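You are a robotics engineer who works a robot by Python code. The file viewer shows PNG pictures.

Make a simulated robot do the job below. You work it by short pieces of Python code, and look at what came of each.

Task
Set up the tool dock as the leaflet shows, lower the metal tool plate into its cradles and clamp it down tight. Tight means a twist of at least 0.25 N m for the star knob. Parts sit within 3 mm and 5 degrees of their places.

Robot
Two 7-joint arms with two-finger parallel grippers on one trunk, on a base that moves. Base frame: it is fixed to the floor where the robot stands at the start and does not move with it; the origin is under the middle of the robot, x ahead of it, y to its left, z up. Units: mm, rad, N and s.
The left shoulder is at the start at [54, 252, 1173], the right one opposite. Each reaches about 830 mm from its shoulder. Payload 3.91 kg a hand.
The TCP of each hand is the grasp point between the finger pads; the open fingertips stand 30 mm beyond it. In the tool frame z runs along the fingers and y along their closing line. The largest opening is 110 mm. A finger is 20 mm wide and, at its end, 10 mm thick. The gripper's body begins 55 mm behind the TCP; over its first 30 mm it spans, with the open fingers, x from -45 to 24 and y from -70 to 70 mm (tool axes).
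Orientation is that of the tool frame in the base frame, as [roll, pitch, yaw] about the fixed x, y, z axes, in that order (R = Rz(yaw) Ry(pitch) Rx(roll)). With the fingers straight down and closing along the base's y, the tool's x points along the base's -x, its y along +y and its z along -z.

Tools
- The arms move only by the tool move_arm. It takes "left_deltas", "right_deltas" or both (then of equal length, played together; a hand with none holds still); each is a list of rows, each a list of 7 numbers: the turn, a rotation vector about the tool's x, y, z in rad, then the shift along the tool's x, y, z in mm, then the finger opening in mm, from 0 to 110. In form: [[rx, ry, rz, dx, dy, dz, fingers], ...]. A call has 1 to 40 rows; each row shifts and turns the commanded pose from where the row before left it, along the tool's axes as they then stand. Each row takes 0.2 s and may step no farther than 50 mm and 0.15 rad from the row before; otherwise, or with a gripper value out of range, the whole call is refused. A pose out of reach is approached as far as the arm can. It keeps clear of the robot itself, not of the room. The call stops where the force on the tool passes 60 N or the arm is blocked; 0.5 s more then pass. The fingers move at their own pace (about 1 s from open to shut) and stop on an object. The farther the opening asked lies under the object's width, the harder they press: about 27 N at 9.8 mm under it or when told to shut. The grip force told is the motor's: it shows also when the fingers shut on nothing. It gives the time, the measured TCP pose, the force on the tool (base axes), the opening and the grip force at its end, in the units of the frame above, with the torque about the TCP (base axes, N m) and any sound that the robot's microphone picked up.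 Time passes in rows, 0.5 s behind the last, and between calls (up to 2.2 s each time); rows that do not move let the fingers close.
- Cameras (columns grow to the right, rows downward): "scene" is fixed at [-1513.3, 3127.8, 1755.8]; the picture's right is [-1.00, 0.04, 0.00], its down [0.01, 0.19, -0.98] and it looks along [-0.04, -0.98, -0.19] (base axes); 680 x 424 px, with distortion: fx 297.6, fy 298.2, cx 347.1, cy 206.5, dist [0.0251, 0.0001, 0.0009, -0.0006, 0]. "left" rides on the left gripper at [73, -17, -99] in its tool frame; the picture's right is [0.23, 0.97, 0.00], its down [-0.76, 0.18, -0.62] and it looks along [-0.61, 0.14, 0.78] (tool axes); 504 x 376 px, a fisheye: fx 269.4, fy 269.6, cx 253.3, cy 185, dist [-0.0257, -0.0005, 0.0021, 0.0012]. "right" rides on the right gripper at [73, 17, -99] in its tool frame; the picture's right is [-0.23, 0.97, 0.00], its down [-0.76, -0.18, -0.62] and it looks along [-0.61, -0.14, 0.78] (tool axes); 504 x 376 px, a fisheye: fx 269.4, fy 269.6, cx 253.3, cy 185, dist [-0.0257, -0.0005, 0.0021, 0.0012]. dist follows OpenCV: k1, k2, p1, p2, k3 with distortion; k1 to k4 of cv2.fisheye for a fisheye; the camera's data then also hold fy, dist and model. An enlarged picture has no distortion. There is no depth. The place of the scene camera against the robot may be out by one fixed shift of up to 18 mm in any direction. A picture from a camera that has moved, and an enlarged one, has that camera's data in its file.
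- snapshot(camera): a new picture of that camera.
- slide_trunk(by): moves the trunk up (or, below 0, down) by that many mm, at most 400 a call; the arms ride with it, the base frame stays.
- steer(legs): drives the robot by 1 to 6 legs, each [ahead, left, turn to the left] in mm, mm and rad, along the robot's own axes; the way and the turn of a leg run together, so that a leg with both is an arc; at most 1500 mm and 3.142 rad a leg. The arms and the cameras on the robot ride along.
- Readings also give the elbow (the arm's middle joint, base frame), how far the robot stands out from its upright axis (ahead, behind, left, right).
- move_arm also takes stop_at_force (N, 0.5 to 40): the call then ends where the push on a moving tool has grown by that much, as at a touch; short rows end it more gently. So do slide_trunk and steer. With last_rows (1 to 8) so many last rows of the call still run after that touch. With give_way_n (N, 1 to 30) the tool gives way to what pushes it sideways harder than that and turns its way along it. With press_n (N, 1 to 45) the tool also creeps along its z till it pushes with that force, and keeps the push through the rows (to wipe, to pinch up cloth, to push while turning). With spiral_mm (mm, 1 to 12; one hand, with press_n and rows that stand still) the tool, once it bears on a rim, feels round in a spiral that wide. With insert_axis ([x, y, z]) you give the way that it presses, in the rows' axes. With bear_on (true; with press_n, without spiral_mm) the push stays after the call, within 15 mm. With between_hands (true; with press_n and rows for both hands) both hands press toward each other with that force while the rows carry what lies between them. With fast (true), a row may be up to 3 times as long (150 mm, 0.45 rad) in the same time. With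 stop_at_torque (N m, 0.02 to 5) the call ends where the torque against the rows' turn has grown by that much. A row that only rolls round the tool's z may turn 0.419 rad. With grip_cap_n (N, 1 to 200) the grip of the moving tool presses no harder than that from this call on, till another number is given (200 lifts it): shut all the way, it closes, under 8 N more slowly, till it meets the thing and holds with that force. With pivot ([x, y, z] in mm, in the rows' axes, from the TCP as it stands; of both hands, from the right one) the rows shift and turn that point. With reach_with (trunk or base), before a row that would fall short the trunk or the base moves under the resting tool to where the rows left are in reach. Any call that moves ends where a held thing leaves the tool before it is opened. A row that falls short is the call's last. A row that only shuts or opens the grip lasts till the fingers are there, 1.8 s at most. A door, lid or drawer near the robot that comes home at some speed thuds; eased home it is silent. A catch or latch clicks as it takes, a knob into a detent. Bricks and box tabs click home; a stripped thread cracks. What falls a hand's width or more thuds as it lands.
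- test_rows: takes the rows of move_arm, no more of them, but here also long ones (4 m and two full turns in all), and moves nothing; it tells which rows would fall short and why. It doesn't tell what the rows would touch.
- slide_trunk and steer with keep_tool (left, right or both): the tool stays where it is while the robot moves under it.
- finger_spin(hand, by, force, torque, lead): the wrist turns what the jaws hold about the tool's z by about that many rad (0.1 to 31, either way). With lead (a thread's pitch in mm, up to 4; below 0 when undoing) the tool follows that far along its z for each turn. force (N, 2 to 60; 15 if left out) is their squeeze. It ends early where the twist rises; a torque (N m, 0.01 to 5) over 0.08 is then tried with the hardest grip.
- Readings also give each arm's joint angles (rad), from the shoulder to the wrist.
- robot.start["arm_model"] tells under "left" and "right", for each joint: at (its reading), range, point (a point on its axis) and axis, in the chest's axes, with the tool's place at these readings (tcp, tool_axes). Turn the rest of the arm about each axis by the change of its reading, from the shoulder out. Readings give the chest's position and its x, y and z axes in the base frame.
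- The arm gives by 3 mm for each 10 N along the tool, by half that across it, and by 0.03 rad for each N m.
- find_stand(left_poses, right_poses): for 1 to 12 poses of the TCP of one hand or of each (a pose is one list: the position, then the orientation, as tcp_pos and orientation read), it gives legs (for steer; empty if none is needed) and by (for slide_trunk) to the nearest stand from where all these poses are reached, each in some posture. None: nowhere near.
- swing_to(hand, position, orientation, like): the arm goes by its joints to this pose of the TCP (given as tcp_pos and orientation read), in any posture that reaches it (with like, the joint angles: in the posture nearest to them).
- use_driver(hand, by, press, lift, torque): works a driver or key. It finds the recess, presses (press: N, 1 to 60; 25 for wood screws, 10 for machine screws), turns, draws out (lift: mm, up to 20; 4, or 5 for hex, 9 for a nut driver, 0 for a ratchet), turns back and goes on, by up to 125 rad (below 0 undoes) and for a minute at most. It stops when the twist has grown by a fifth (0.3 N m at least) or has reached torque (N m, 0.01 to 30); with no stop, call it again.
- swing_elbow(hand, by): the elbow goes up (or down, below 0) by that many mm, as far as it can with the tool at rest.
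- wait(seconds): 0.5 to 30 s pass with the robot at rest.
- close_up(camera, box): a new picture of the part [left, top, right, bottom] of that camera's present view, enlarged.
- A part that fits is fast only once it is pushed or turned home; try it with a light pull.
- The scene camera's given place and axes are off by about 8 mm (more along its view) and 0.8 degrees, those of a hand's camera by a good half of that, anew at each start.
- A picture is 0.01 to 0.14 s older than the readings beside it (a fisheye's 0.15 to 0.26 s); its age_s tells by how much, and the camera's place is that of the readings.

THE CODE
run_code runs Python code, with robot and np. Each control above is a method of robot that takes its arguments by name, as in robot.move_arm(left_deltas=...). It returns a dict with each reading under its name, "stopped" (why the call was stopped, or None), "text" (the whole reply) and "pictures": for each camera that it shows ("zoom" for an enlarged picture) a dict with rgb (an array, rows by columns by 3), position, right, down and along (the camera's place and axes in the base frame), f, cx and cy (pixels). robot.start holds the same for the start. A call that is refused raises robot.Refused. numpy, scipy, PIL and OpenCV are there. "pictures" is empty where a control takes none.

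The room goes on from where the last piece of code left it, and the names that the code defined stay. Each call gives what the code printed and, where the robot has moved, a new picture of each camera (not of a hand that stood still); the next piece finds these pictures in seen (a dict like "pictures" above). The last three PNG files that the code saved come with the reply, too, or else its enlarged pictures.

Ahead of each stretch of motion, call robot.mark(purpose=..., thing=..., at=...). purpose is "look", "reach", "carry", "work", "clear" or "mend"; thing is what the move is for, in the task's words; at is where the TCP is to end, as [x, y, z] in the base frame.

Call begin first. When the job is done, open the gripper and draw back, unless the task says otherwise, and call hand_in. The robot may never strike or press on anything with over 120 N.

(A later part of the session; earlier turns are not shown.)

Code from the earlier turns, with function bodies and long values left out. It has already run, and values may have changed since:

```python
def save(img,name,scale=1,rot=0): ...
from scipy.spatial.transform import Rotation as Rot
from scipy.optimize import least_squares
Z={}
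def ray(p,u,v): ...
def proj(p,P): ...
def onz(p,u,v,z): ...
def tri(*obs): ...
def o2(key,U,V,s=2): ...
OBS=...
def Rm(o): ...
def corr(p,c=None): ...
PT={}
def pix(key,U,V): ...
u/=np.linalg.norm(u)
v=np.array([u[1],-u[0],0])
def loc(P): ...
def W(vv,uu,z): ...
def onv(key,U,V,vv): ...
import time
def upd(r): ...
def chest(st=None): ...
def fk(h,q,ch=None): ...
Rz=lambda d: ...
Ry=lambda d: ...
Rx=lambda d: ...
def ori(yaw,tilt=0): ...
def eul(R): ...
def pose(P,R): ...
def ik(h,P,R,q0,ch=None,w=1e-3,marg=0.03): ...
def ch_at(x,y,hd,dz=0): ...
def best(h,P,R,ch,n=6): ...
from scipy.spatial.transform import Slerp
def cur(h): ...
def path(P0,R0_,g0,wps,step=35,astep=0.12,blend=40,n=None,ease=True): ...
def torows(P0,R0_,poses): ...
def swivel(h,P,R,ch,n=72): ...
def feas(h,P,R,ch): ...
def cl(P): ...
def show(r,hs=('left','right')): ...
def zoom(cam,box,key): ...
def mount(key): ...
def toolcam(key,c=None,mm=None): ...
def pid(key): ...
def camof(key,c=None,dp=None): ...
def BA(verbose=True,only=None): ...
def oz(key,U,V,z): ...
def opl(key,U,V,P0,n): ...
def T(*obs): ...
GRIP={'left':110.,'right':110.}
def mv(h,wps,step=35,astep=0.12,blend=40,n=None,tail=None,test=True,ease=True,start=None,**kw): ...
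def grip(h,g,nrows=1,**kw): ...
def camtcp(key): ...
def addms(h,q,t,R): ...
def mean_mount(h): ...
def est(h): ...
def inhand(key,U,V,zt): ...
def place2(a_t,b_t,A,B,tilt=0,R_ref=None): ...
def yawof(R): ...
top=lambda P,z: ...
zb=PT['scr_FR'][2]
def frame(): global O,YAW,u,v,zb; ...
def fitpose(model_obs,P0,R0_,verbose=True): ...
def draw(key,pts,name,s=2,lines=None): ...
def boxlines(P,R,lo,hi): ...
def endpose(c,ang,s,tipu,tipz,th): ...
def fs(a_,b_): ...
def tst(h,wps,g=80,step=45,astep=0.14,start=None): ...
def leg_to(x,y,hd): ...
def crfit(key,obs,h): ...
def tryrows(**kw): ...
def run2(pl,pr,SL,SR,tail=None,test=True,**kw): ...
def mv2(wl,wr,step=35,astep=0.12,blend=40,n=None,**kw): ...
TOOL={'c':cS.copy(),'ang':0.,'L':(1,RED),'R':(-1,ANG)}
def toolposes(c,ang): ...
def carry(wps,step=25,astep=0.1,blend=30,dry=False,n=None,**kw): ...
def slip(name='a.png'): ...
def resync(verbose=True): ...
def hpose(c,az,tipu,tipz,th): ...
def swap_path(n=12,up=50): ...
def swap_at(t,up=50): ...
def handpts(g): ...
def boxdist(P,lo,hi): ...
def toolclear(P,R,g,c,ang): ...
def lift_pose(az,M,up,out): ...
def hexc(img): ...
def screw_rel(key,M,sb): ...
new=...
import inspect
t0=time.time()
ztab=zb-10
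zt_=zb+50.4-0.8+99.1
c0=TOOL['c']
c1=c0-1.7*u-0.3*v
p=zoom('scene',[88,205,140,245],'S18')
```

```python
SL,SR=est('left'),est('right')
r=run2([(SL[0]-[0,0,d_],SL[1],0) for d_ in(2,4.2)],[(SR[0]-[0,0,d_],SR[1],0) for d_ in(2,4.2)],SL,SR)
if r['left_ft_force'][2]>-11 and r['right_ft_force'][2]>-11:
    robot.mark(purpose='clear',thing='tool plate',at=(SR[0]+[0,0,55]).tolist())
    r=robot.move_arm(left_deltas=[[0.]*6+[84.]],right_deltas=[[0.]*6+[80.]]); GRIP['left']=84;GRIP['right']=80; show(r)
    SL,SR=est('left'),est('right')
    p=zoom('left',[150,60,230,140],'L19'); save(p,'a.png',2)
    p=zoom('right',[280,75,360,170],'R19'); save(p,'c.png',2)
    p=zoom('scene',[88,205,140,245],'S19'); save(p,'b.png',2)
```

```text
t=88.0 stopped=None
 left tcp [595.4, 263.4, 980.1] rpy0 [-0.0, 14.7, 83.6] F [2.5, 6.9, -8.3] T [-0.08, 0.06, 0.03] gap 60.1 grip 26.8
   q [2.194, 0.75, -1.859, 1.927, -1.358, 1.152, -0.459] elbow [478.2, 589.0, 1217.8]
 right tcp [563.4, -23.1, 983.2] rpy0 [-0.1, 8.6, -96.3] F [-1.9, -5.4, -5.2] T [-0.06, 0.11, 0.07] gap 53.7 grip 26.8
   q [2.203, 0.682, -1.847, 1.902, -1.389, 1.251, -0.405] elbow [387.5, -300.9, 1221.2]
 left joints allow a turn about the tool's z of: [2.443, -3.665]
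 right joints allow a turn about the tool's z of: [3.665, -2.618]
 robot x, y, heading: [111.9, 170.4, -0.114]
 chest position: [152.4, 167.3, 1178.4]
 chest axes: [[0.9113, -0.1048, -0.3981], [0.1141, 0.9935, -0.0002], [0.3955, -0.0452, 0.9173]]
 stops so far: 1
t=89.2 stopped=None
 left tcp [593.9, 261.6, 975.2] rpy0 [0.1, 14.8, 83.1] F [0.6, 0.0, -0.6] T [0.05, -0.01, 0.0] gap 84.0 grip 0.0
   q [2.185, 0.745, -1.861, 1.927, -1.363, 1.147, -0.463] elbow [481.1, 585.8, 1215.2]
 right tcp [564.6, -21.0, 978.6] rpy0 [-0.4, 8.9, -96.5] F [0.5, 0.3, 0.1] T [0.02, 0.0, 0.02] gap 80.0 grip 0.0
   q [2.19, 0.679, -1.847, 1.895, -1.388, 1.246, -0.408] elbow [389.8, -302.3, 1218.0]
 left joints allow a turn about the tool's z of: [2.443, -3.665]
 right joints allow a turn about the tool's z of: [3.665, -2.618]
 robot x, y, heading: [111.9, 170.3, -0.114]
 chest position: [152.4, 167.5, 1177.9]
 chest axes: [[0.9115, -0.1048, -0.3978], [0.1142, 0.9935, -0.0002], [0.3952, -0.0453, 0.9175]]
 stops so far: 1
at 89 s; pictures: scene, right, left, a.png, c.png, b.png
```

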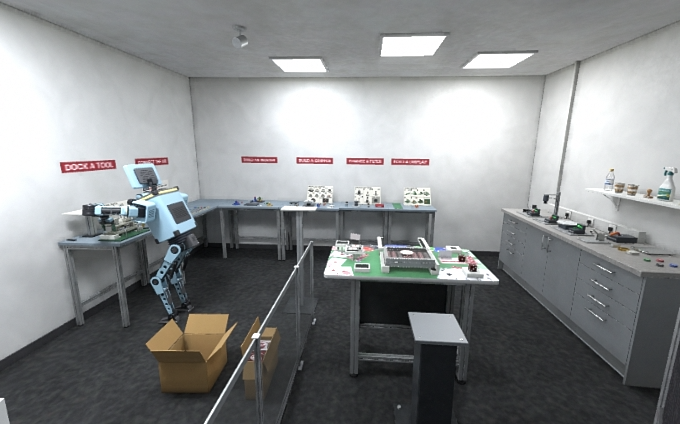

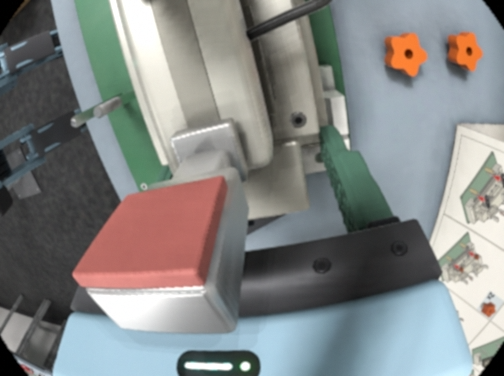

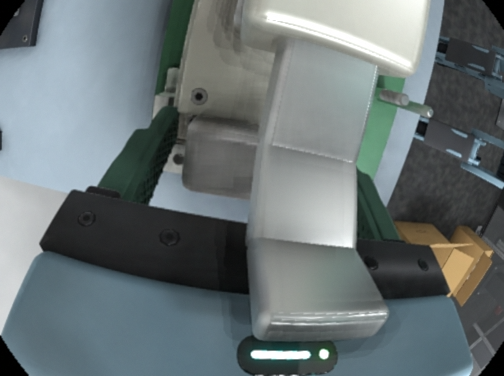

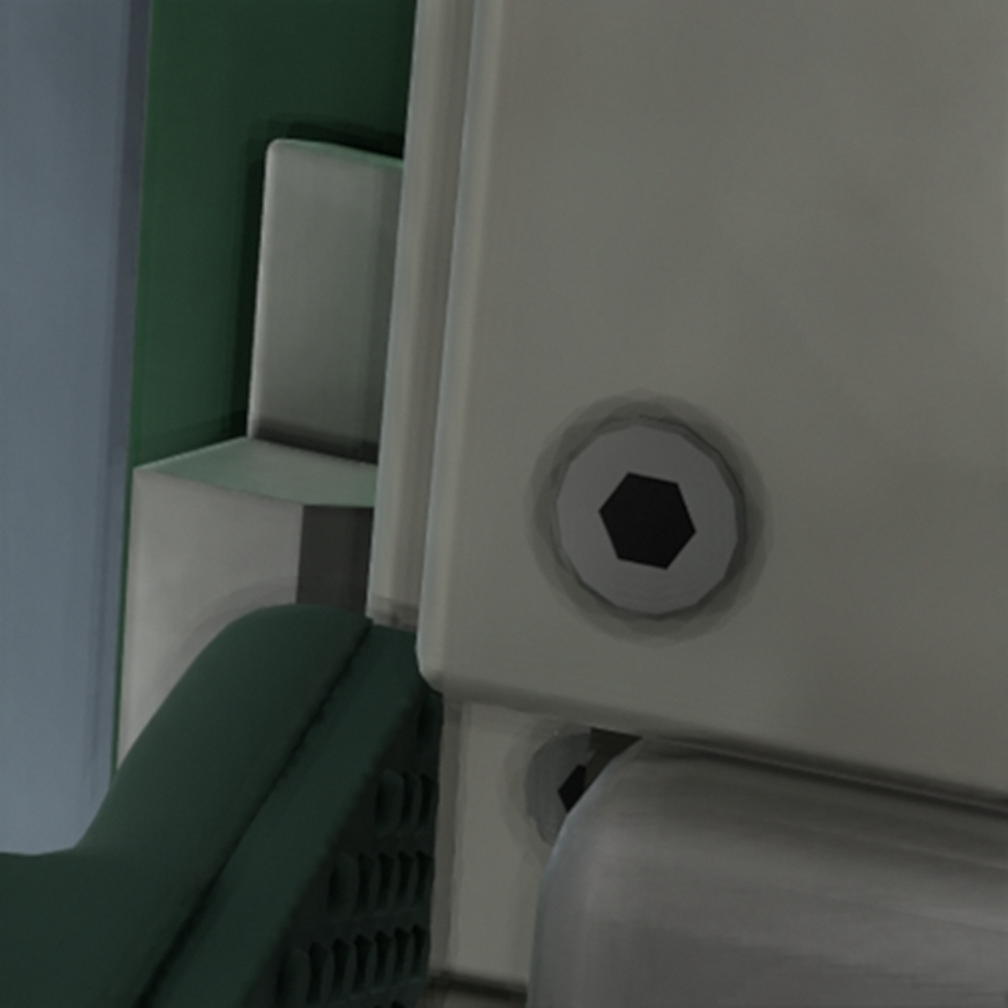

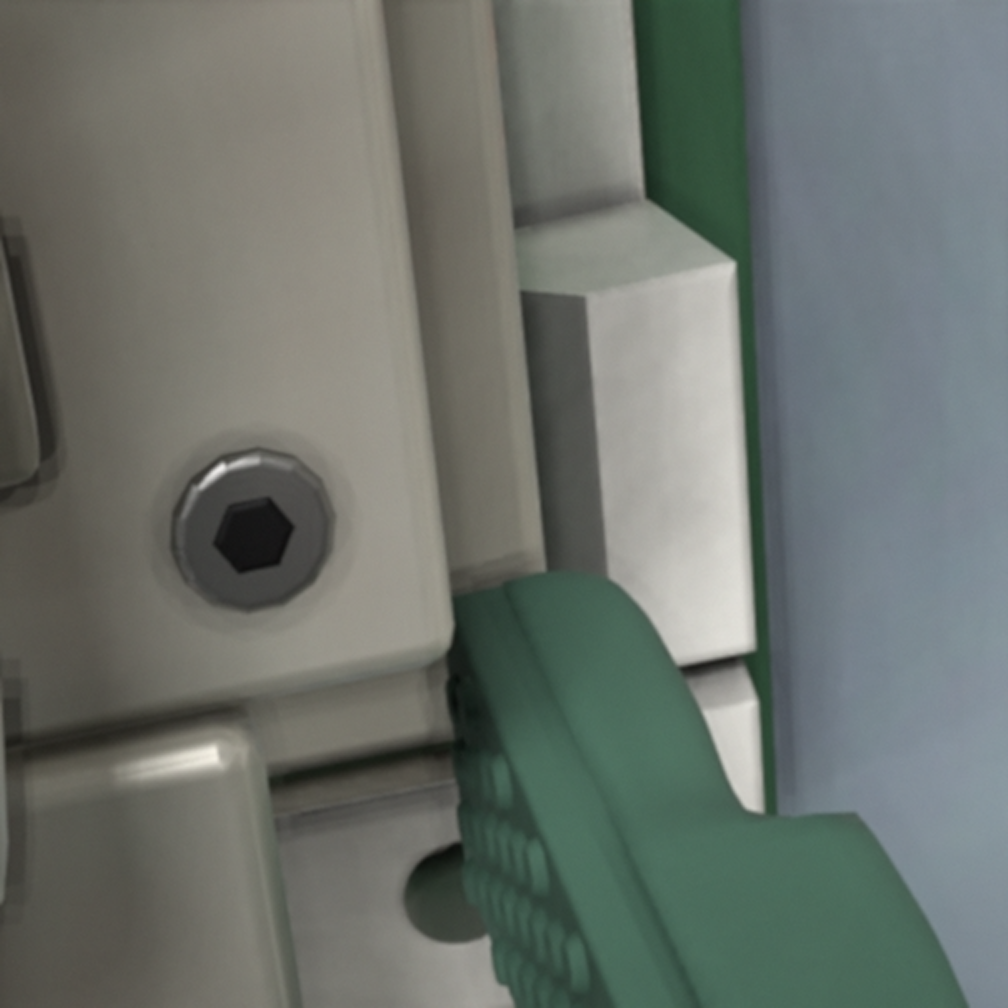

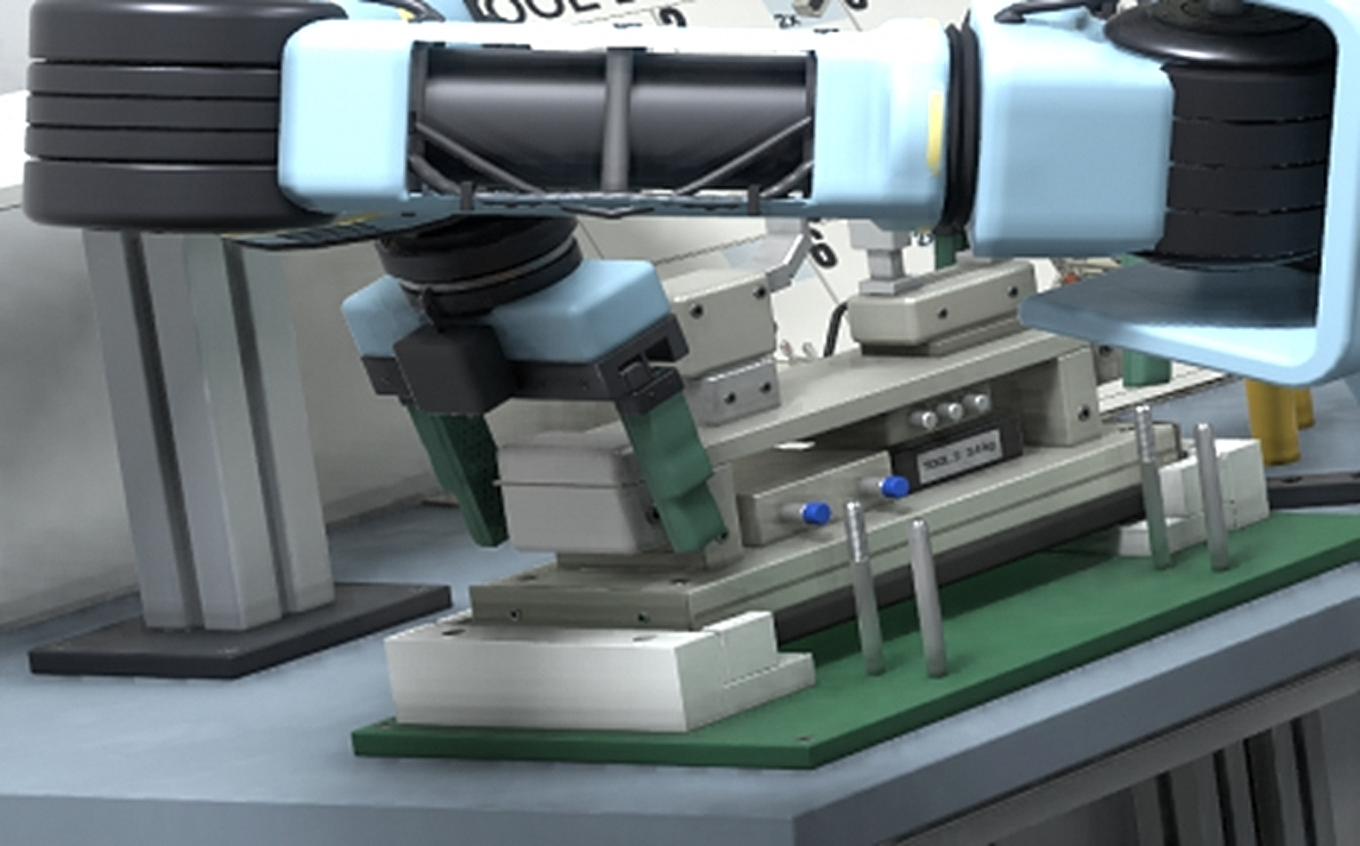

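```python
zt_=zb+14+99.1
print('L',loc(oz('L19',647,521,zt_)),loc(oz('L19',134,470,zb+39)),'R',loc(oz('R19',254,535,zt_)),loc(oz('R19',736,262,zb+39)),loc(oz('R19',756,651,zb+39)))
zbar=ztab+10
def barframe(k1,k2):
    h1,h2=PT[k1].copy(),PT[k2].copy(); e=h2-h1; e[2]=0; e/=np.linalg.norm(e); return h1,e,np.array([-e[1],e[0],0])
h1,e1,e2=barframe('barR_h1','barR_h2')
for uv in[(333,688),(364,725),(500,618),(472,579)]: X=oz('R6_a',*uv,zbar)-h1; print('barR corner',round(X@e1,1),round(X@e2,1))
print('bar z',PT['barR_h1'][2]-ztab,PT['barL_h1'][2]-ztab,'spacing',np.linalg.norm(PT['barR_h1']-PT['barR_h2']),np.linalg.norm(PT['studR'][:2]-PT['pinR'][:2]))
def diam(key,a_,b_,z): return np.linalg.norm(oz(key,*a_,z)-oz(key,*b_,z))
print('spacer OD',diam('R0_parts',(568,692),(632,692),PT['spA'][2]),'ID',diam('R0_parts',(586,692),(614,692),PT['spA'][2]),'h',PT['spA'][2]-ztab,'bar hole',diam('L3',(148,257),(188,257),zbar),'stud',diam('L17b',(310,481),(296,618),PT['studL'][2]-1.5),'pin',diam('L17b',(640,592),(620,717),PT['pinL'][2]-3))
h1,e1,e2=barframe('barL_h1','barL_h2'); yL=np.degrees(np.arctan2(e1[1],e1[0])); print(yL)
def barpose(h1,yaw,tau,s=26,low=1.0):
    R=ori(yaw+180,-tau); tip=h1+Rz(yaw)@np.array([s,0,0]); tip[2]=h1[2]-10+low+9*np.sin(np.radians(tau))
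    return tip-30*R[:,2],R
for tau in(38,45):
    g=barpose(top(h1,zbar),yL,tau); pl_=barpose(top(PT['pinL'],zb+64.4),YAW,tau)
    print(tau,loc(g[0]),loc(g[0]-190*g[1][:,2]),tst('left',[(SL[0]+[0,0,60]+15*u,SL[1]),(W(150,260,1000),g[1]),(g[0]-60*g[1][:,2],g[1]),g,(g[0]+[0,0,15]-100*v,g[1]),(W(60,260,1000),g[1]),(W(-100,240,1010),pl_[1]),(pl_[0]+[0,0,40],pl_[1]),pl_],step=50,astep=0.15))
```

```text
L [ 27.3 112.5 113.1] [ 66.6 125.5  39. ] R [  29.8 -112.3  113.1] [  68.6 -123.8   39. ] [  68.7 -151.8   39. ]
barR corner -13.4 10.8
barR corner -12.7 -11.9
barR corner 73.1 -11.4
barR corner 73.2 10.1
bar z 10.230889499501814 10.337686614108293 spacing 29.956636420128184 29.847936687802363
spacer OD 19.7962640302952 ID 8.660865499022476 h 53.62167062020944 bar hole 9.710777907966005 stud 7.851202150762831 pin 7.837249178471879
-16.145360167402416
38 [311.7 195.8  20.2] [196.3 215.4 169.9] (29, 'left hand would fall short: row 24, 25 (row 24: joint 4 at its end (1 is at the shoulder); short by 15.0 mm and 0.017 rad; another posture of the arm reaches the last pose; with reach_with the robot looks for a place from which the rows are in reach)', array([ 557.,  370., 1007.]))
45 [309.  196.3  18.6] [176.5 218.7 152.9] (29, 'left hand would fall short: row 24, 25, 26 (row 24: joint 4 at its end (1 is at the shoulder); short by 30.0 mm and 0.035 rad; the last pose is in reach with the trunk moved by 50.0 mm; with reach_with the robot looks for a place from which the rows are in rea', array([ 557.,  370., 1007.]))
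at 89 s; pictures: scene
```

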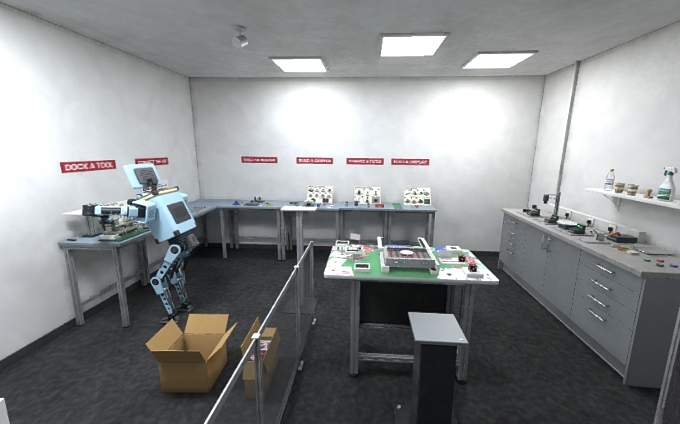

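```python
TAU=40
gBL=barpose(top(h1,zbar),yL,TAU,s=28)
preL=gBL[0]-45*e1+[0,0,35]
RS=ori(YAW)
spA=PT['spA']
wl=[(SL[0]+[0,0,62]+12*u,SL[1],84),(W(70,235,1035),Slerp([0,1],Rot.from_matrix([SL[1],gBL[1]]))(0.5).as_matrix(),70),(W(190,222,960),gBL[1],55),(preL,gBL[1],48)]
wr=[(SR[0]+[0,0,62]-10*u,SR[1],80),(W(20,-250,1040),ori(YAW-55,-4),60),(top(spA,1010),RS,46),(top(spA,972),RS,44)]
cD=W(0,0,zb+14)
for h,S_,w_ in(('left',SL,wl),('right',SR,wr)):
    ps=path(*S_,84,w_,35,0.12,35); print(h,len(ps),[int(toolclear(*p_,cD,180)[0]) for p_ in ps])
    print([int(boxdist(np.array([loc(p_[0]-190*p_[1][:,2])]),[196,-150,237],[360,210,248])) for p_ in ps])
robot.mark(purpose='reach',thing='spacer',at=top(spA,917).tolist())
r=mv2(wl,wr,step=35,blend=35)
SL,SR=est('left'),est('right'); print(loc(SL[0])-loc(preL),loc(SR[0])-loc(top(spA,972)))
```

```text
left 19 [4, 9, 16, 18, 19, 21, 25, 33, 43, 56, 64, 71, 68, 73, 78, 92, 117, 133, 138]
[204, 212, 219, 221, 221, 221, 223, 224, 223, 213, 198, 183, 167, 152, 135, 112, 84, 66, 61]
right 19 [11, 13, 21, 28, 32, 40, 52, 63, 71, 76, 81, 88, 95, 104, 112, 120, 127, 120, 116]
[202, 210, 220, 222, 222, 223, 225, 228, 230, 231, 232, 233, 235, 237, 240, 243, 243, 238, 236]
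t=94.1 stopped=None
 left tcp [868.3, 293.1, 924.2] rpy0 [0.2, 40.2, 164.1] F [0.2, -0.9, 0.4] T [0.0, 0.01, -0.02] gap 48.1 grip 0.1
   q [1.953, 0.492, -1.868, 1.161, -1.951, 0.7, 0.775] elbow [518.2, 514.1, 1151.7]
 right tcp [579.9, -202.8, 973.5] rpy0 [0.1, -0.1, -6.7] F [0.6, 0.4, -0.2] T [0.0, -0.02, -0.01] gap 44.7 grip 0.1
   q [2.128, 0.974, -1.796, 1.758, -1.503, 1.456, -2.368] elbow [319.3, -364.6, 1198.9]
 left joints allow a turn about the tool's z of: [3.84, -2.443]
 right joints allow a turn about the tool's z of: [5.411, -0.524]
 robot x, y, heading: [111.9, 170.3, -0.114]
 chest position: [151.5, 168.2, 1178.4]
 chest axes: [[0.9128, -0.1048, -0.3948], [0.1141, 0.9935, 0.0], [0.3923, -0.0451, 0.9188]]
 stops so far: 1
[-1.5  1.   0.1] [-2.2 -0.6  1.5]
at 94 s; pictures: scene, right, left
```

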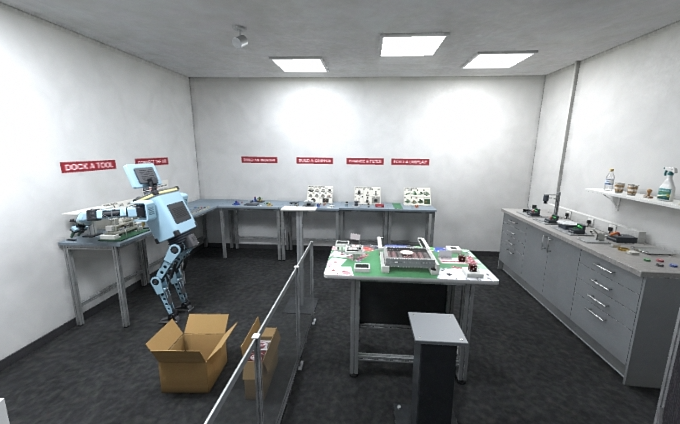

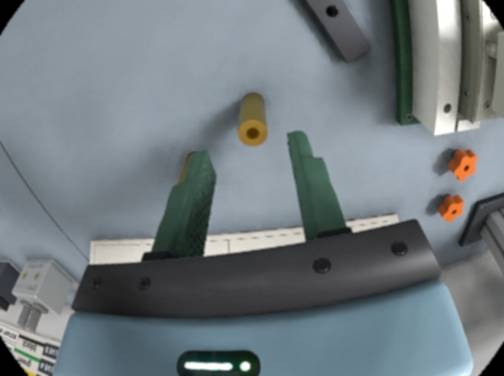

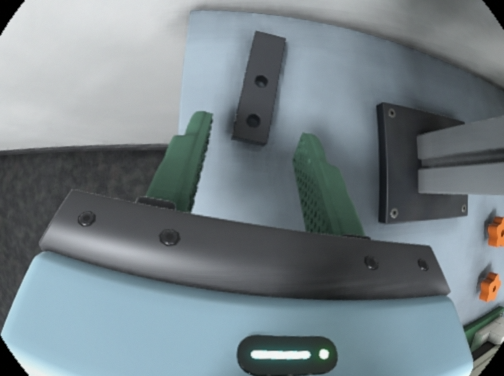

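```python
from scipy.ndimage import map_coordinates, gaussian_filter
def projN(C,X):
    q=X-C['position']; z=q@C['along']; return np.stack([C['cx']+C['f']*(q@C['right'])/z,C['cy']+C['f']*(q@C['down'])/z],-1)
def circ(key,C,X0,r0,dr=1.5,ax=None,arc=None,it=3,sign=0):
    """fit a circle lying in the plane through X0 (normal z of C's frame); returns centre, radius, rms, n"""
    img=gaussian_filter(np.asarray(Z[key]['rgb'],float),(1,1,0)); X0=np.array(X0,float)
    e1_,e2_=ax if ax is not None else (np.array([1.,0,0]),np.array([0,1.,0]))
    th=np.radians(np.arange(0,360,5) if arc is None else np.linspace(*arc,50))
    for i in range(it):
        rr=np.linspace(r0-dr,r0+dr,61)
        D=np.cos(th)[:,None]*e1_+np.sin(th)[:,None]*e2_
        uv=projN(C,X0+rr[None,:,None]*D[:,None,:])
        I=np.stack([map_coordinates(img[...,c],[uv[...,1],uv[...,0]],order=1,mode='nearest') for c in range(3)],-1)
        G=np.gradient(I,axis=1); g=np.linalg.norm(G,axis=-1)
        if sign: g=g*(np.sign(G.sum(-1))==sign)
        j=g.argmax(1); rj=rr[j]; ok=(g.max(1)>0.25*np.median(g.max(1)))&(j>0)&(j<60)
        x,y=(rj*np.cos(th))[ok],(rj*np.sin(th))[ok]
        s=least_squares(lambda p_:np.hypot(x-p_[0],y-p_[1])-p_[2],[0,0,r0],loss='cauchy',f_scale=0.08)
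        X0=X0+s.x[0]*e1_+s.x[1]*e2_; r0=s.x[2]; dr=max(dr*0.6,0.6)
    return X0,round(float(r0),2),round(float(np.median(abs(s.fun))),2),int(ok.sum())
def zoomat(h,X,half,key):
    q=robot.snapshot(camera=h)['pictures'][h]; q['cam']=h; c=proj(corr(q),X)
    box=[max(c[0]-half,0),max(c[1]-half,0),min(c[0]+half,503),min(c[1]+half,375)]
    return zoom(h,box,key)
np.set_printoptions(precision=2)
p=zoomat('right',spA,35,'R20'); save(p,'a.png',1)
X,r1,e_,n_=circ('R20',camof('R20'),spA,10,3); print(loc(X),loc(spA),r1,e_,n_,circ('R20',camof('R20'),X,4.4,1))
```

```text
[  37.67 -319.29   43.62] [  38.02 -320.56   43.62] 9.99 0.02 72 (array([ 580.82, -201.51,  913.86]), 4.46, 0.02, 72)
at 94 s; pictures: a.png
```

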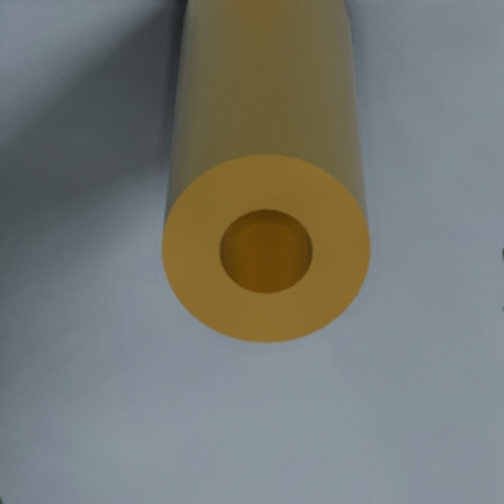

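```python
def spacer_inhand(key,z0=3.):
    p=zoom('right',[215,130,305,220],key); C=toolcam(key); X=np.array([0,0,z0])
    for i in range(3):
        X,r1,e_,n_=circ(key,C,X,10,3 if i==0 else 1)
        X=C['position']+(X-C['position'])*10/r1
    return X,r1,e_,n_
r=mv('right',[(top(X,935),RS,36),(top(X,917),RS,32)],step=16,blend=10,tail=[0])
Xs=spacer_inhand('R21'); print(Xs); save(Z['R21'],'a.png')
```

```text
t=96.2 stopped=None
 right tcp [583.0, -201.0, 917.0] rpy0 [-0.3, -0.2, -6.3] F [0.0, -0.6, 0.7] T [-0.01, 0.0, -0.01] gap 19.7 grip 27.1
   q [2.051, 0.946, -1.855, 1.737, -1.574, 1.34, -2.36] elbow [328.3, -362.6, 1177.8]
 right joints allow a turn about the tool's z of: [5.236, -0.524]
 robot x, y, heading: [111.9, 170.3, -0.114]
 chest position: [151.5, 167.1, 1177.5]
 chest axes: [[0.9116, -0.1047, -0.3976], [0.1141, 0.9935, 0.0], [0.395, -0.0454, 0.9176]]
 stops so far: 1
(array([0.5 , 0.32, 2.9 ]), 10.0, 0.02, 56)
at 96 s; pictures: scene, right, a.png
```

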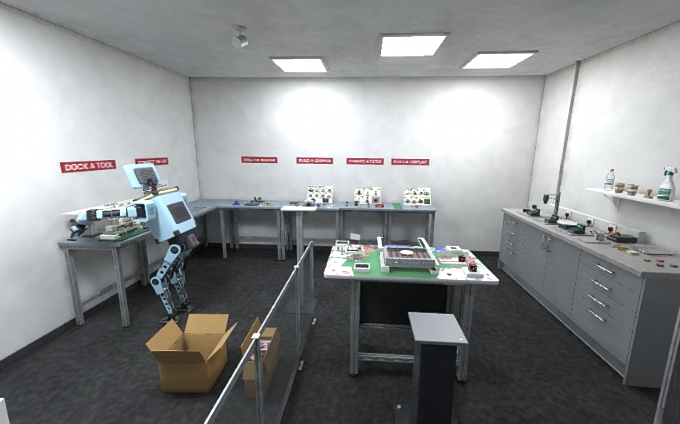

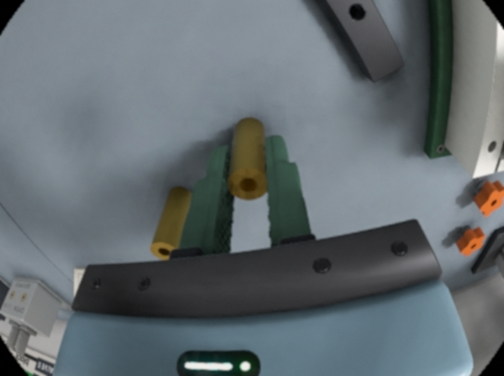

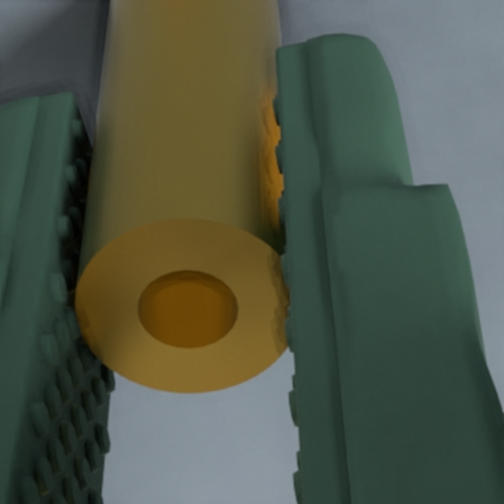

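```python
sb=Xs[0]+[0,0,53.8]
def over(P,gap): return top(P,P[2]+gap)-RS@sb
robot.mark(purpose='carry',thing='spacer',at=over(top(PT['pinL'],zb),0).tolist())
Pc,Rc=est('right')
r=mv('right',[(Pc+[0,0,60],RS),(W(-100,-235,1032),RS),(W(-118,-60,1036),RS),(over(PT['pinL'],30),RS)],step=38,blend=50)
Pc,Rc=est('right'); print(loc(Pc)-loc(over(PT['pinL'],30)))
p=zoomat('right',PT['pinL'],45,'R22'); save(p,'a.png',2)
```

```text
t=100.0 stopped=None
 right tcp [475.7, 223.5, 1033.2] rpy0 [0.1, -0.2, -6.4] F [-0.3, 0.8, -0.3] T [-0.01, -0.04, -0.02] gap 19.7 grip 26.8
   q [2.258, -0.024, -1.653, 1.747, -1.318, 1.436, -1.401] elbow [464.0, -85.2, 1256.6]
 right joints allow a turn about the tool's z of: [4.189, -1.571]
 robot x, y, heading: [111.9, 170.3, -0.114]
 chest position: [151.3, 167.2, 1175.7]
 chest axes: [[0.9101, -0.1045, -0.401], [0.1141, 0.9935, 0.0], [0.3984, -0.0458, 0.9161]]
 stops so far: 1
[-3.15  2.49  2.27]
at 100 s; pictures: scene, right, a.png
```

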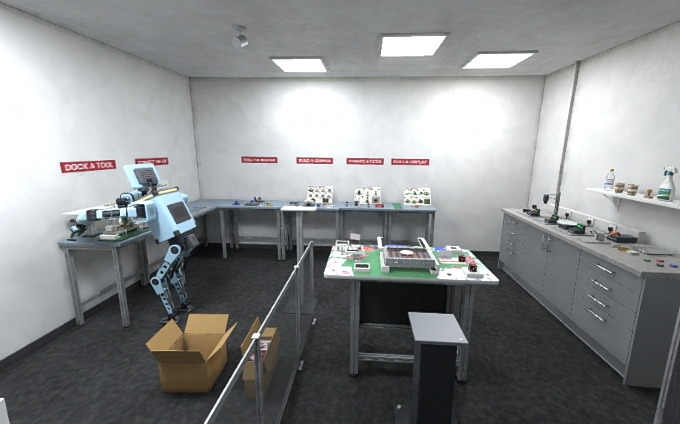

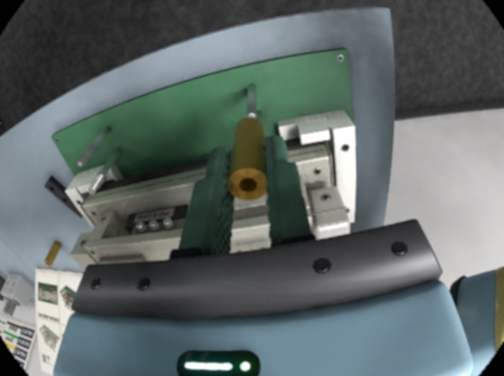

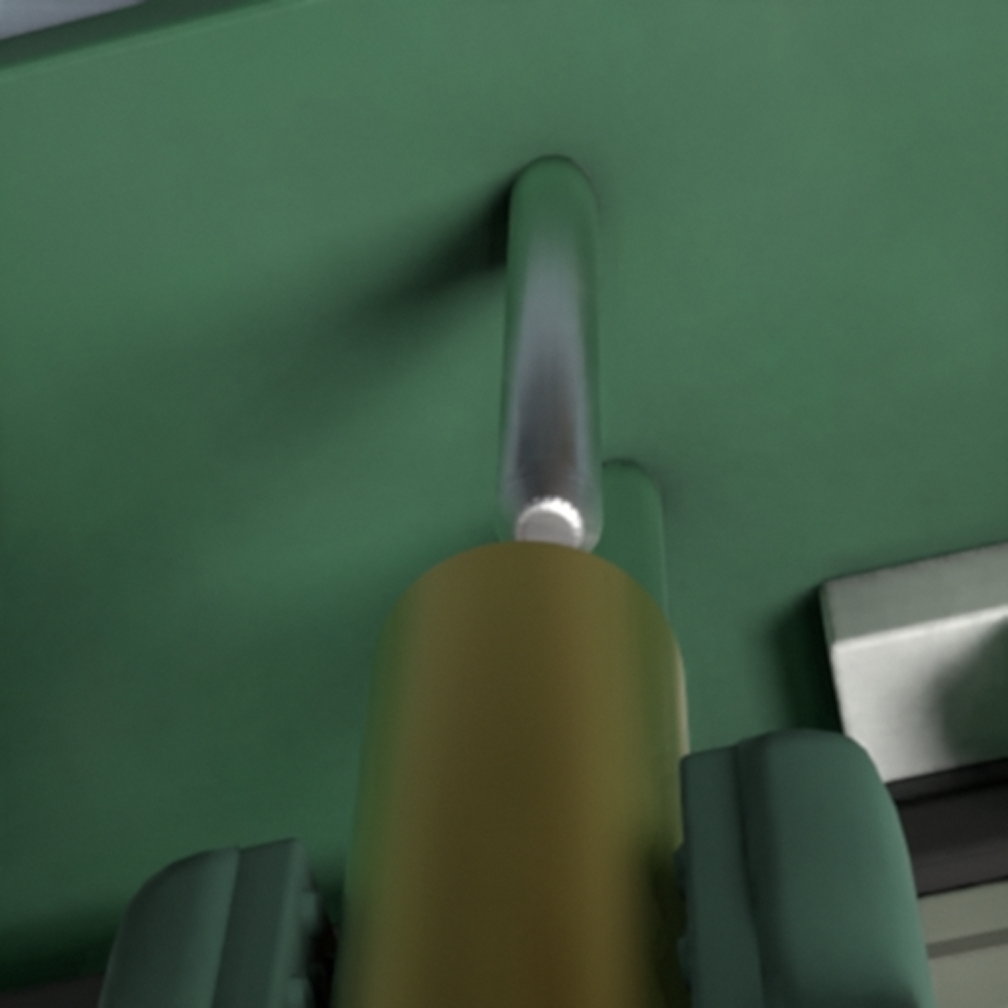

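```python
p=zoomat('right',PT['scr_FL'],20,'R22s'); save(p,'a.png')
p=zoomat('right',PT['studR'],32,'R22t'); save(p,'b.png',2)
print('screw',circ('R22s',camof('R22s'),PT['scr_FL'],4,2.5)[0]-PT['scr_FL'])
Xp=oz('R22',549,531,PT['pinL'][2]); print('pin tip',loc(Xp)-loc(PT['pinL']))
print('pin foot',loc(circ('R22',camof('R22'),top(Xp,zb),4,1.5,ax=(-v,u),arc=(-70,70))[0])-loc(PT['pinL']))
print('spacer bottom',circ('R22',toolcam('R22'),sb,10,2,arc=(-70,70)),sb, spacer_inhand('R22b'))
```

```text
screw [0.18 3.44 0.  ]
pin tip [-0.08  3.06  0.  ]
pin foot [ -0.35   3.13 -73.71]
spacer bottom (array([ 2.01,  0.52, 56.7 ]), 9.83, 0.02, 50) [ 0.5   0.32 56.7 ] (array([0.44, 0.17, 2.9 ]), 10.0, 0.02, 63)
at 100 s; pictures: a.png, b.png
```

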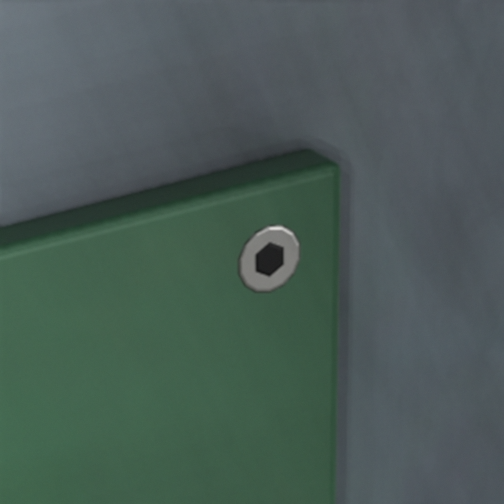

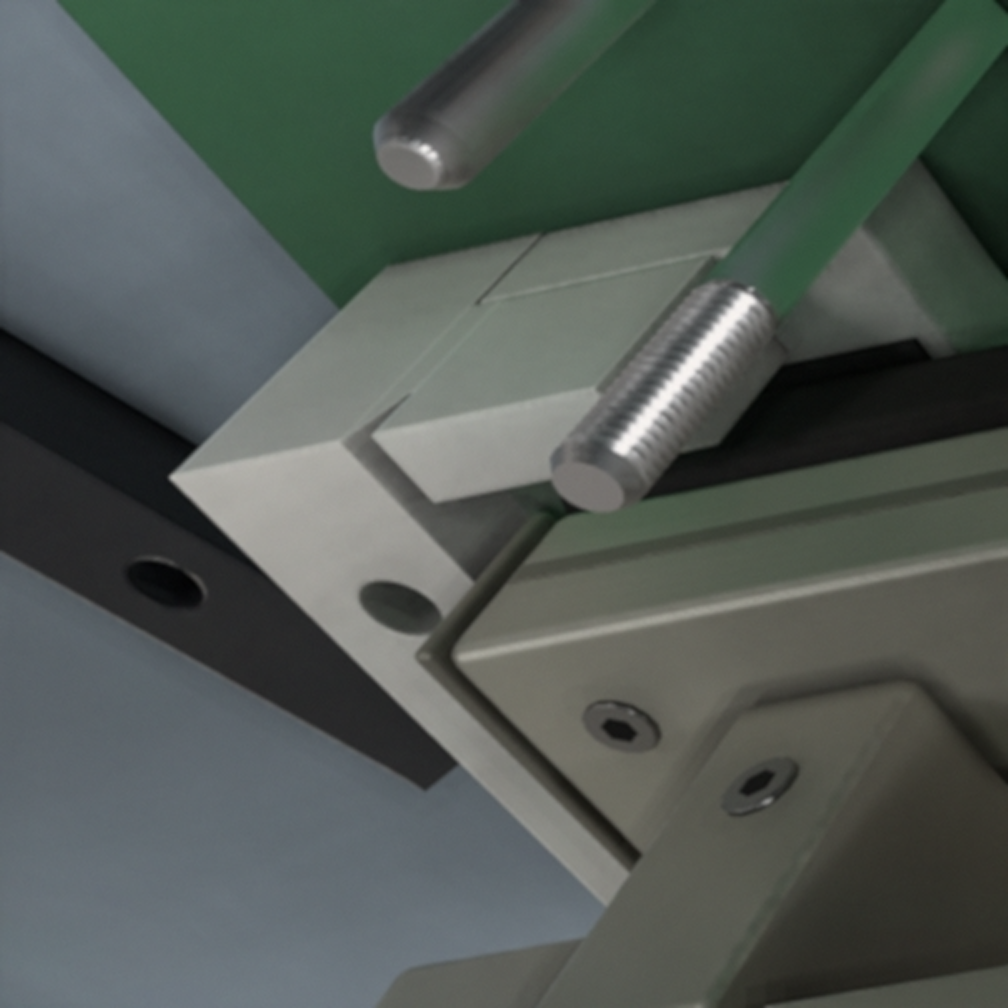

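```python
sb=np.array([1.6,0.4,56.9])
Pn=over(Xp,0); Pc,Rc=est('right'); print(loc(Pn)-loc(Pc))
r=mv('right',[(Pn+[0,0,16],RS),(Pn+[0,0,5],RS)],step=9,blend=6)
Pc,Rc=est('right'); print(loc(Pn)-loc(Pc))
p=zoomat('right',PT['pinL'],45,'R23'); save(p,'a.png',2)
print('pin foot',loc(circ('R23',camof('R23'),top(Xp,zb),4,2,ax=(-v,u),arc=(-70,70))[0])-loc(Pc+Rc@sb))
```

```text
[  4.17   0.49 -32.06]
t=101.5 stopped=None
 right tcp [481.1, 222.3, 1005.6] rpy0 [0.0, 0.3, -6.7] F [-0.7, 0.0, -1.0] T [0.0, 0.01, 0.01] gap 19.7 grip 27.1
   q [2.21, -0.03, -1.709, 1.74, -1.36, 1.393, -1.407] elbow [467.8, -81.0, 1246.1]
 right joints allow a turn about the tool's z of: [4.189, -1.571]
 robot x, y, heading: [111.9, 170.3, -0.114]
 chest position: [151.0, 167.9, 1177.7]
 chest axes: [[0.9126, -0.1048, -0.3951], [0.1141, 0.9935, 0.0], [0.3925, -0.045, 0.9186]]
 stops so far: 1
[-0.06  1.71 -4.64]
pin foot [ -0.82  -0.98 -78.35]
at 102 s; pictures: scene, right, a.png
```

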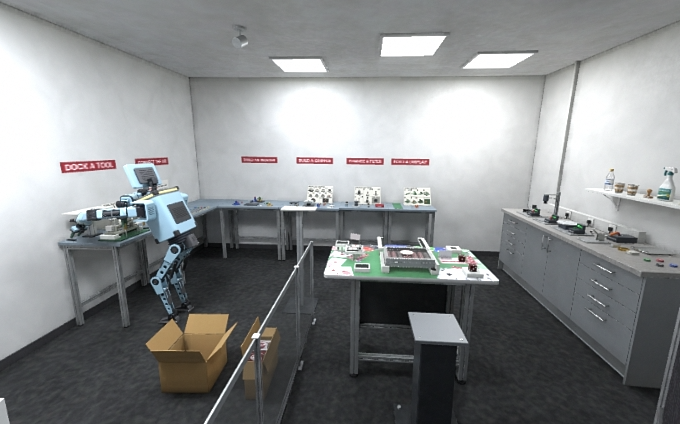

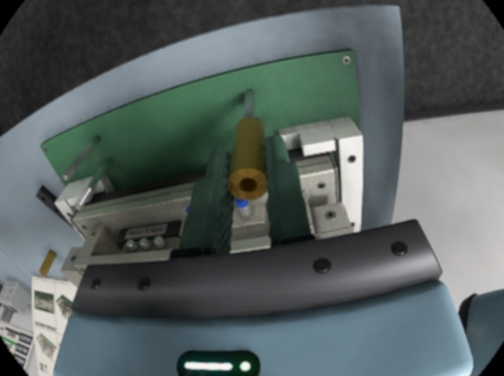

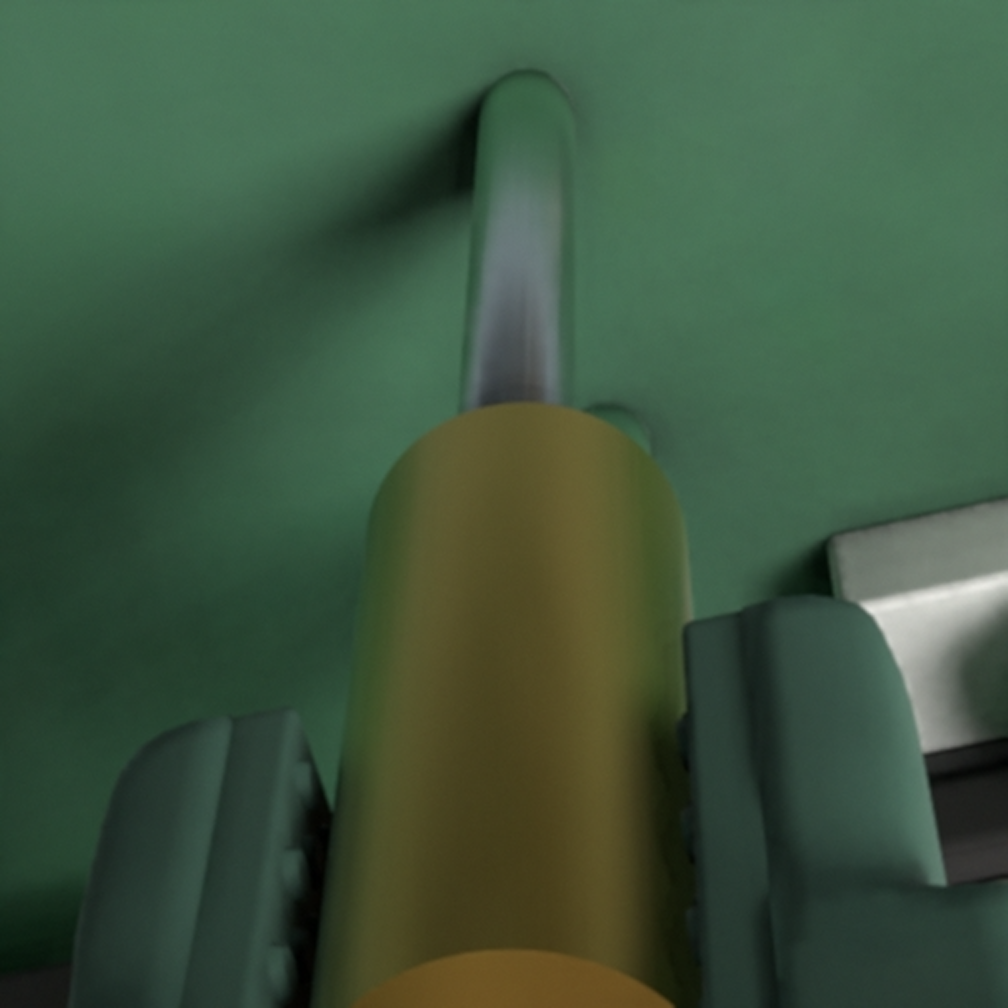

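```python
Pn=Pc-0.6*v-0.9*u
r=mv('right',[(Pn-[0,0,3],RS),(top(Pn,zb+56.9-2),RS)],step=5,blend=1,stop_at_force=8)
Pc,Rc=est('right'); print(loc(Pc+Rc@sb)-loc(top(PT['pinL'],zb)))
```

```text
t=106.0 stopped=stopped in row 19 (right hand): the force on the tool changed by as much as was asked; the commanded pose now lies on the row's line, as far along as the tool got
 right tcp [479.6, 221.5, 929.1] rpy0 [0.0, 0.2, -6.7] F [-2.3, -1.2, 1.0] T [-0.03, 0.01, -0.01] gap 19.7 grip 27.4
   q [2.087, -0.052, -1.827, 1.731, -1.497, 1.293, -1.381] elbow [474.7, -78.9, 1198.7]
 right joints allow a turn about the tool's z of: [4.363, -1.571]
 robot x, y, heading: [111.9, 170.4, -0.112]
 chest position: [150.6, 167.8, 1177.7]
 chest axes: [[0.9128, -0.1048, -0.3948], [0.1141, 0.9935, 0.0001], [0.3922, -0.0451, 0.9188]]
 stops so far: 1
 stopped in row 19 (right hand): the force on the tool changed by as much as was asked; the commanded pose now lies on the row's line, as far along as the tool got
[-0.45  0.75  0.76]
at 106 s; pictures: scene, right
```

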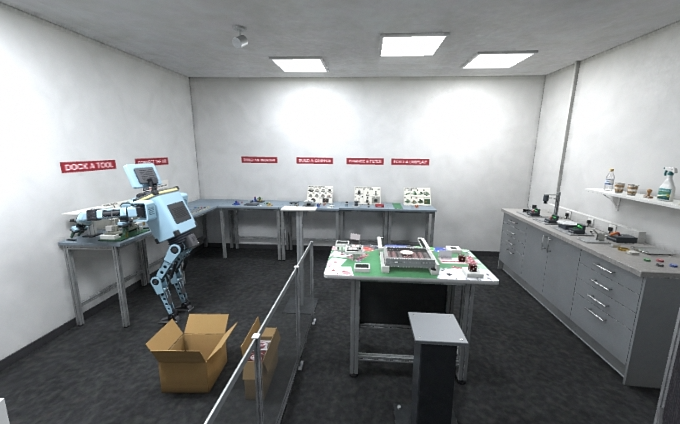

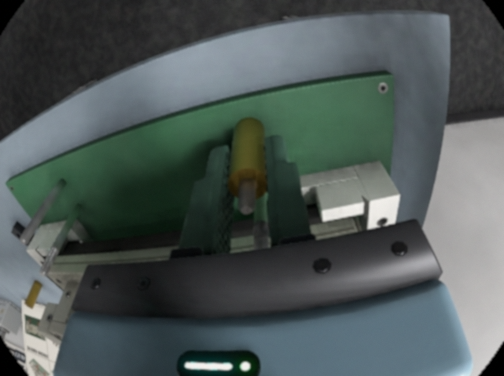

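```python
spB=PT['spB']
robot.mark(purpose='clear',thing='spacer',at=top(Pc,995).tolist())
grip('right',38)
robot.mark(purpose='reach',thing='spacer',at=top(spB,917).tolist())
r=mv('right',[(top(Pc,1000),RS,38),(W(-115,-220,1005),RS,44),(top(spB,1000),RS,44),(top(spB,960),RS,44)],step=40,blend=40)
p=zoomat('right',spB,38,'R24'); save(p,'a.png',1)
X,r1,e_,n_=circ('R24',camof('R24'),spB,10,4.5); print(loc(X),loc(spB),r1,e_,n_)
```

```text
t=106.6 stopped=None
 right tcp [481.6, 221.6, 928.3] rpy0 [0.0, 0.2, -6.7] F [-0.1, 0.4, -0.3] T [-0.01, 0.01, -0.03] gap 37.8 grip 0.1
   q [2.087, -0.056, -1.826, 1.726, -1.497, 1.295, -1.382] elbow [474.8, -74.5, 1200.1]
 right joints allow a turn about the tool's z of: [4.363, -1.571]
 robot x, y, heading: [111.9, 170.4, -0.114]
 chest position: [151.0, 167.9, 1177.7]
 chest axes: [[0.9127, -0.1048, -0.395], [0.1141, 0.9935, 0.0], [0.3925, -0.0451, 0.9187]]
 stops so far: 1
t=110.9 stopped=None
 right tcp [614.5, -272.0, 959.4] rpy0 [0.3, -0.4, -6.3] F [0.4, 0.9, -0.4] T [-0.03, -0.01, 0.02] gap 43.7 grip 0.0
   q [2.087, 0.962, -1.836, 1.492, -1.487, 1.405, -2.635] elbow [319.4, -366.9, 1193.0]
 right joints allow a turn about the tool's z of: [5.585, -0.349]
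 robot x, y, heading: [111.8, 170.3, -0.114]
 chest position: [149.4, 167.6, 1185.7]
 chest axes: [[0.9174, -0.1054, -0.3838], [0.1141, 0.9935, 0.0], [0.3813, -0.0438, 0.9234]]
 stops so far: 1
[  81.19 -388.13   43.66] [  80.83 -387.43   43.66] 9.92 0.02 72
at 111 s; pictures: scene, right, a.png
```

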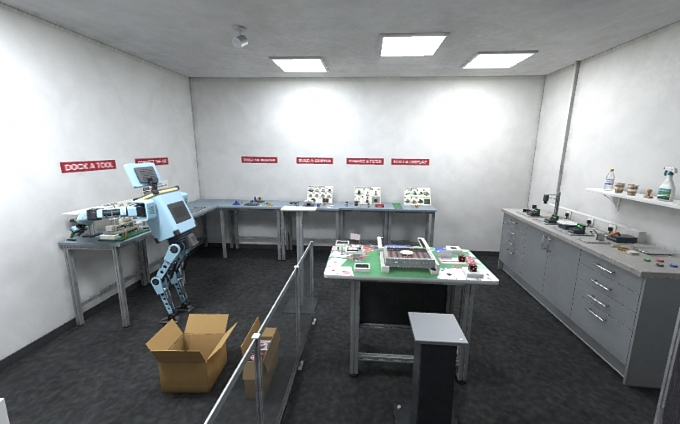

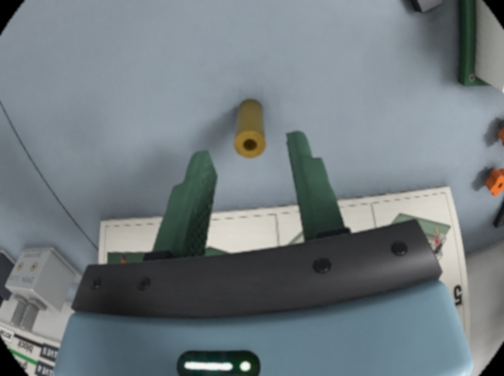

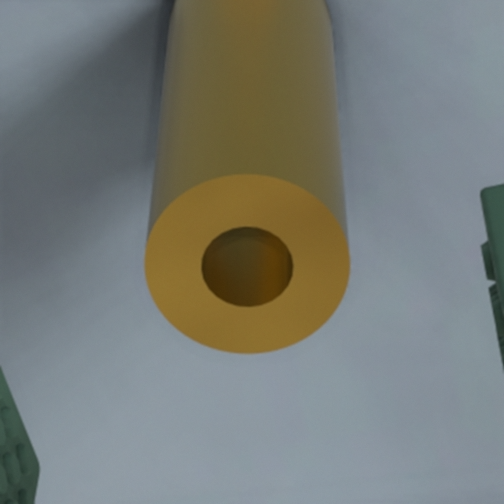

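```python
C=camof('R24'); X=C['position']+(X-C['position'])*10/r1
r=mv('right',[(top(X,X[2]+20),RS,36),(top(X,X[2]+3),RS,32)],step=16,blend=10,tail=[0])
Xs=spacer_inhand('R25'); print(Xs)
if abs(r['right_finger_gap']-19.7)<1 and np.linalg.norm(Xs[0][:2])<4:
    p=zoom('right',[215,95,285,165],'R25b'); sb=circ('R25b',toolcam('R25b'),Xs[0]+[1,0,54],10,2,arc=(-70,70)); print(sb); sb=sb[0]+[sb[1]-10,0,0]
    robot.mark(purpose='carry',thing='spacer',at=over(top(PT['pinR'],zb),0).tolist())
    Pc,Rc=est('right')
    r=mv('right',[(Pc+[0,0,60],RS),(W(-95,-250,1026),RS),(over(PT['pinR'],28)-35*u,RS),(over(PT['pinR'],8),RS)],step=35,blend=40)
    Pc,Rc=est('right'); print(loc(Pc)-loc(over(PT['pinR'],8)))
    p=zoomat('right',PT['pinR'],45,'R26'); save(p,'a.png',2)
    for d_ in(0,):
        f_=circ('R26',camof('R26'),top(PT['pinR'],zb),4,4,ax=(-v,u),arc=(-70,70)); print(f_,'foot-bottom',loc(f_[0])-loc(Pc+Rc@sb))
```

```text
t=112.6 stopped=None
 right tcp [619.6, -274.3, 915.5] rpy0 [-0.3, 0.3, -6.5] F [0.2, 0.2, -0.7] T [0.01, 0.01, 0.02] gap 19.7 grip 26.9
   q [2.004, 0.93, -1.848, 1.44, -1.517, 1.337, -2.644] elbow [331.0, -357.5, 1179.3]
 right joints allow a turn about the tool's z of: [5.585, -0.349]
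 robot x, y, heading: [111.9, 170.3, -0.114]
 chest position: [149.5, 167.6, 1185.7]
 chest axes: [[0.9174, -0.1053, -0.3839], [0.1141, 0.9935, 0.0], [0.3814, -0.0438, 0.9234]]
 stops so far: 1
(array([1.93, 0.17, 1.99]), 10.0, 0.02, 67)
(array([ 2.77,  0.36, 55.99]), 9.77, 0.02, 50)
t=116.3 stopped=None
 right tcp [463.8, 44.6, 1008.5] rpy0 [0.1, -0.2, -7.0] F [0.6, -0.2, -1.1] T [-0.05, 0.02, -0.01] gap 19.5 grip 27.2
   q [2.189, 0.522, -1.745, 2.182, -1.443, 1.407, -1.501] elbow [414.0, -259.8, 1244.2]
 right joints allow a turn about the tool's z of: [5.061, -1.396]
 robot x, y, heading: [111.9, 170.3, -0.114]
 chest position: [147.0, 166.5, 1187.8]
 chest axes: [[0.9197, -0.1056, -0.3781], [0.1141, 0.9935, 0.0001], [0.3756, -0.0432, 0.9258]]
 stops so far: 1
[ 1.85 -0.71  0.43]
(array([458.43,  46.48, 870.24]), 3.63, 0.04, 50) foot-bottom [ -2.15   1.45 -82.1 ]
at 116 s; pictures: scene, right, a.png
```

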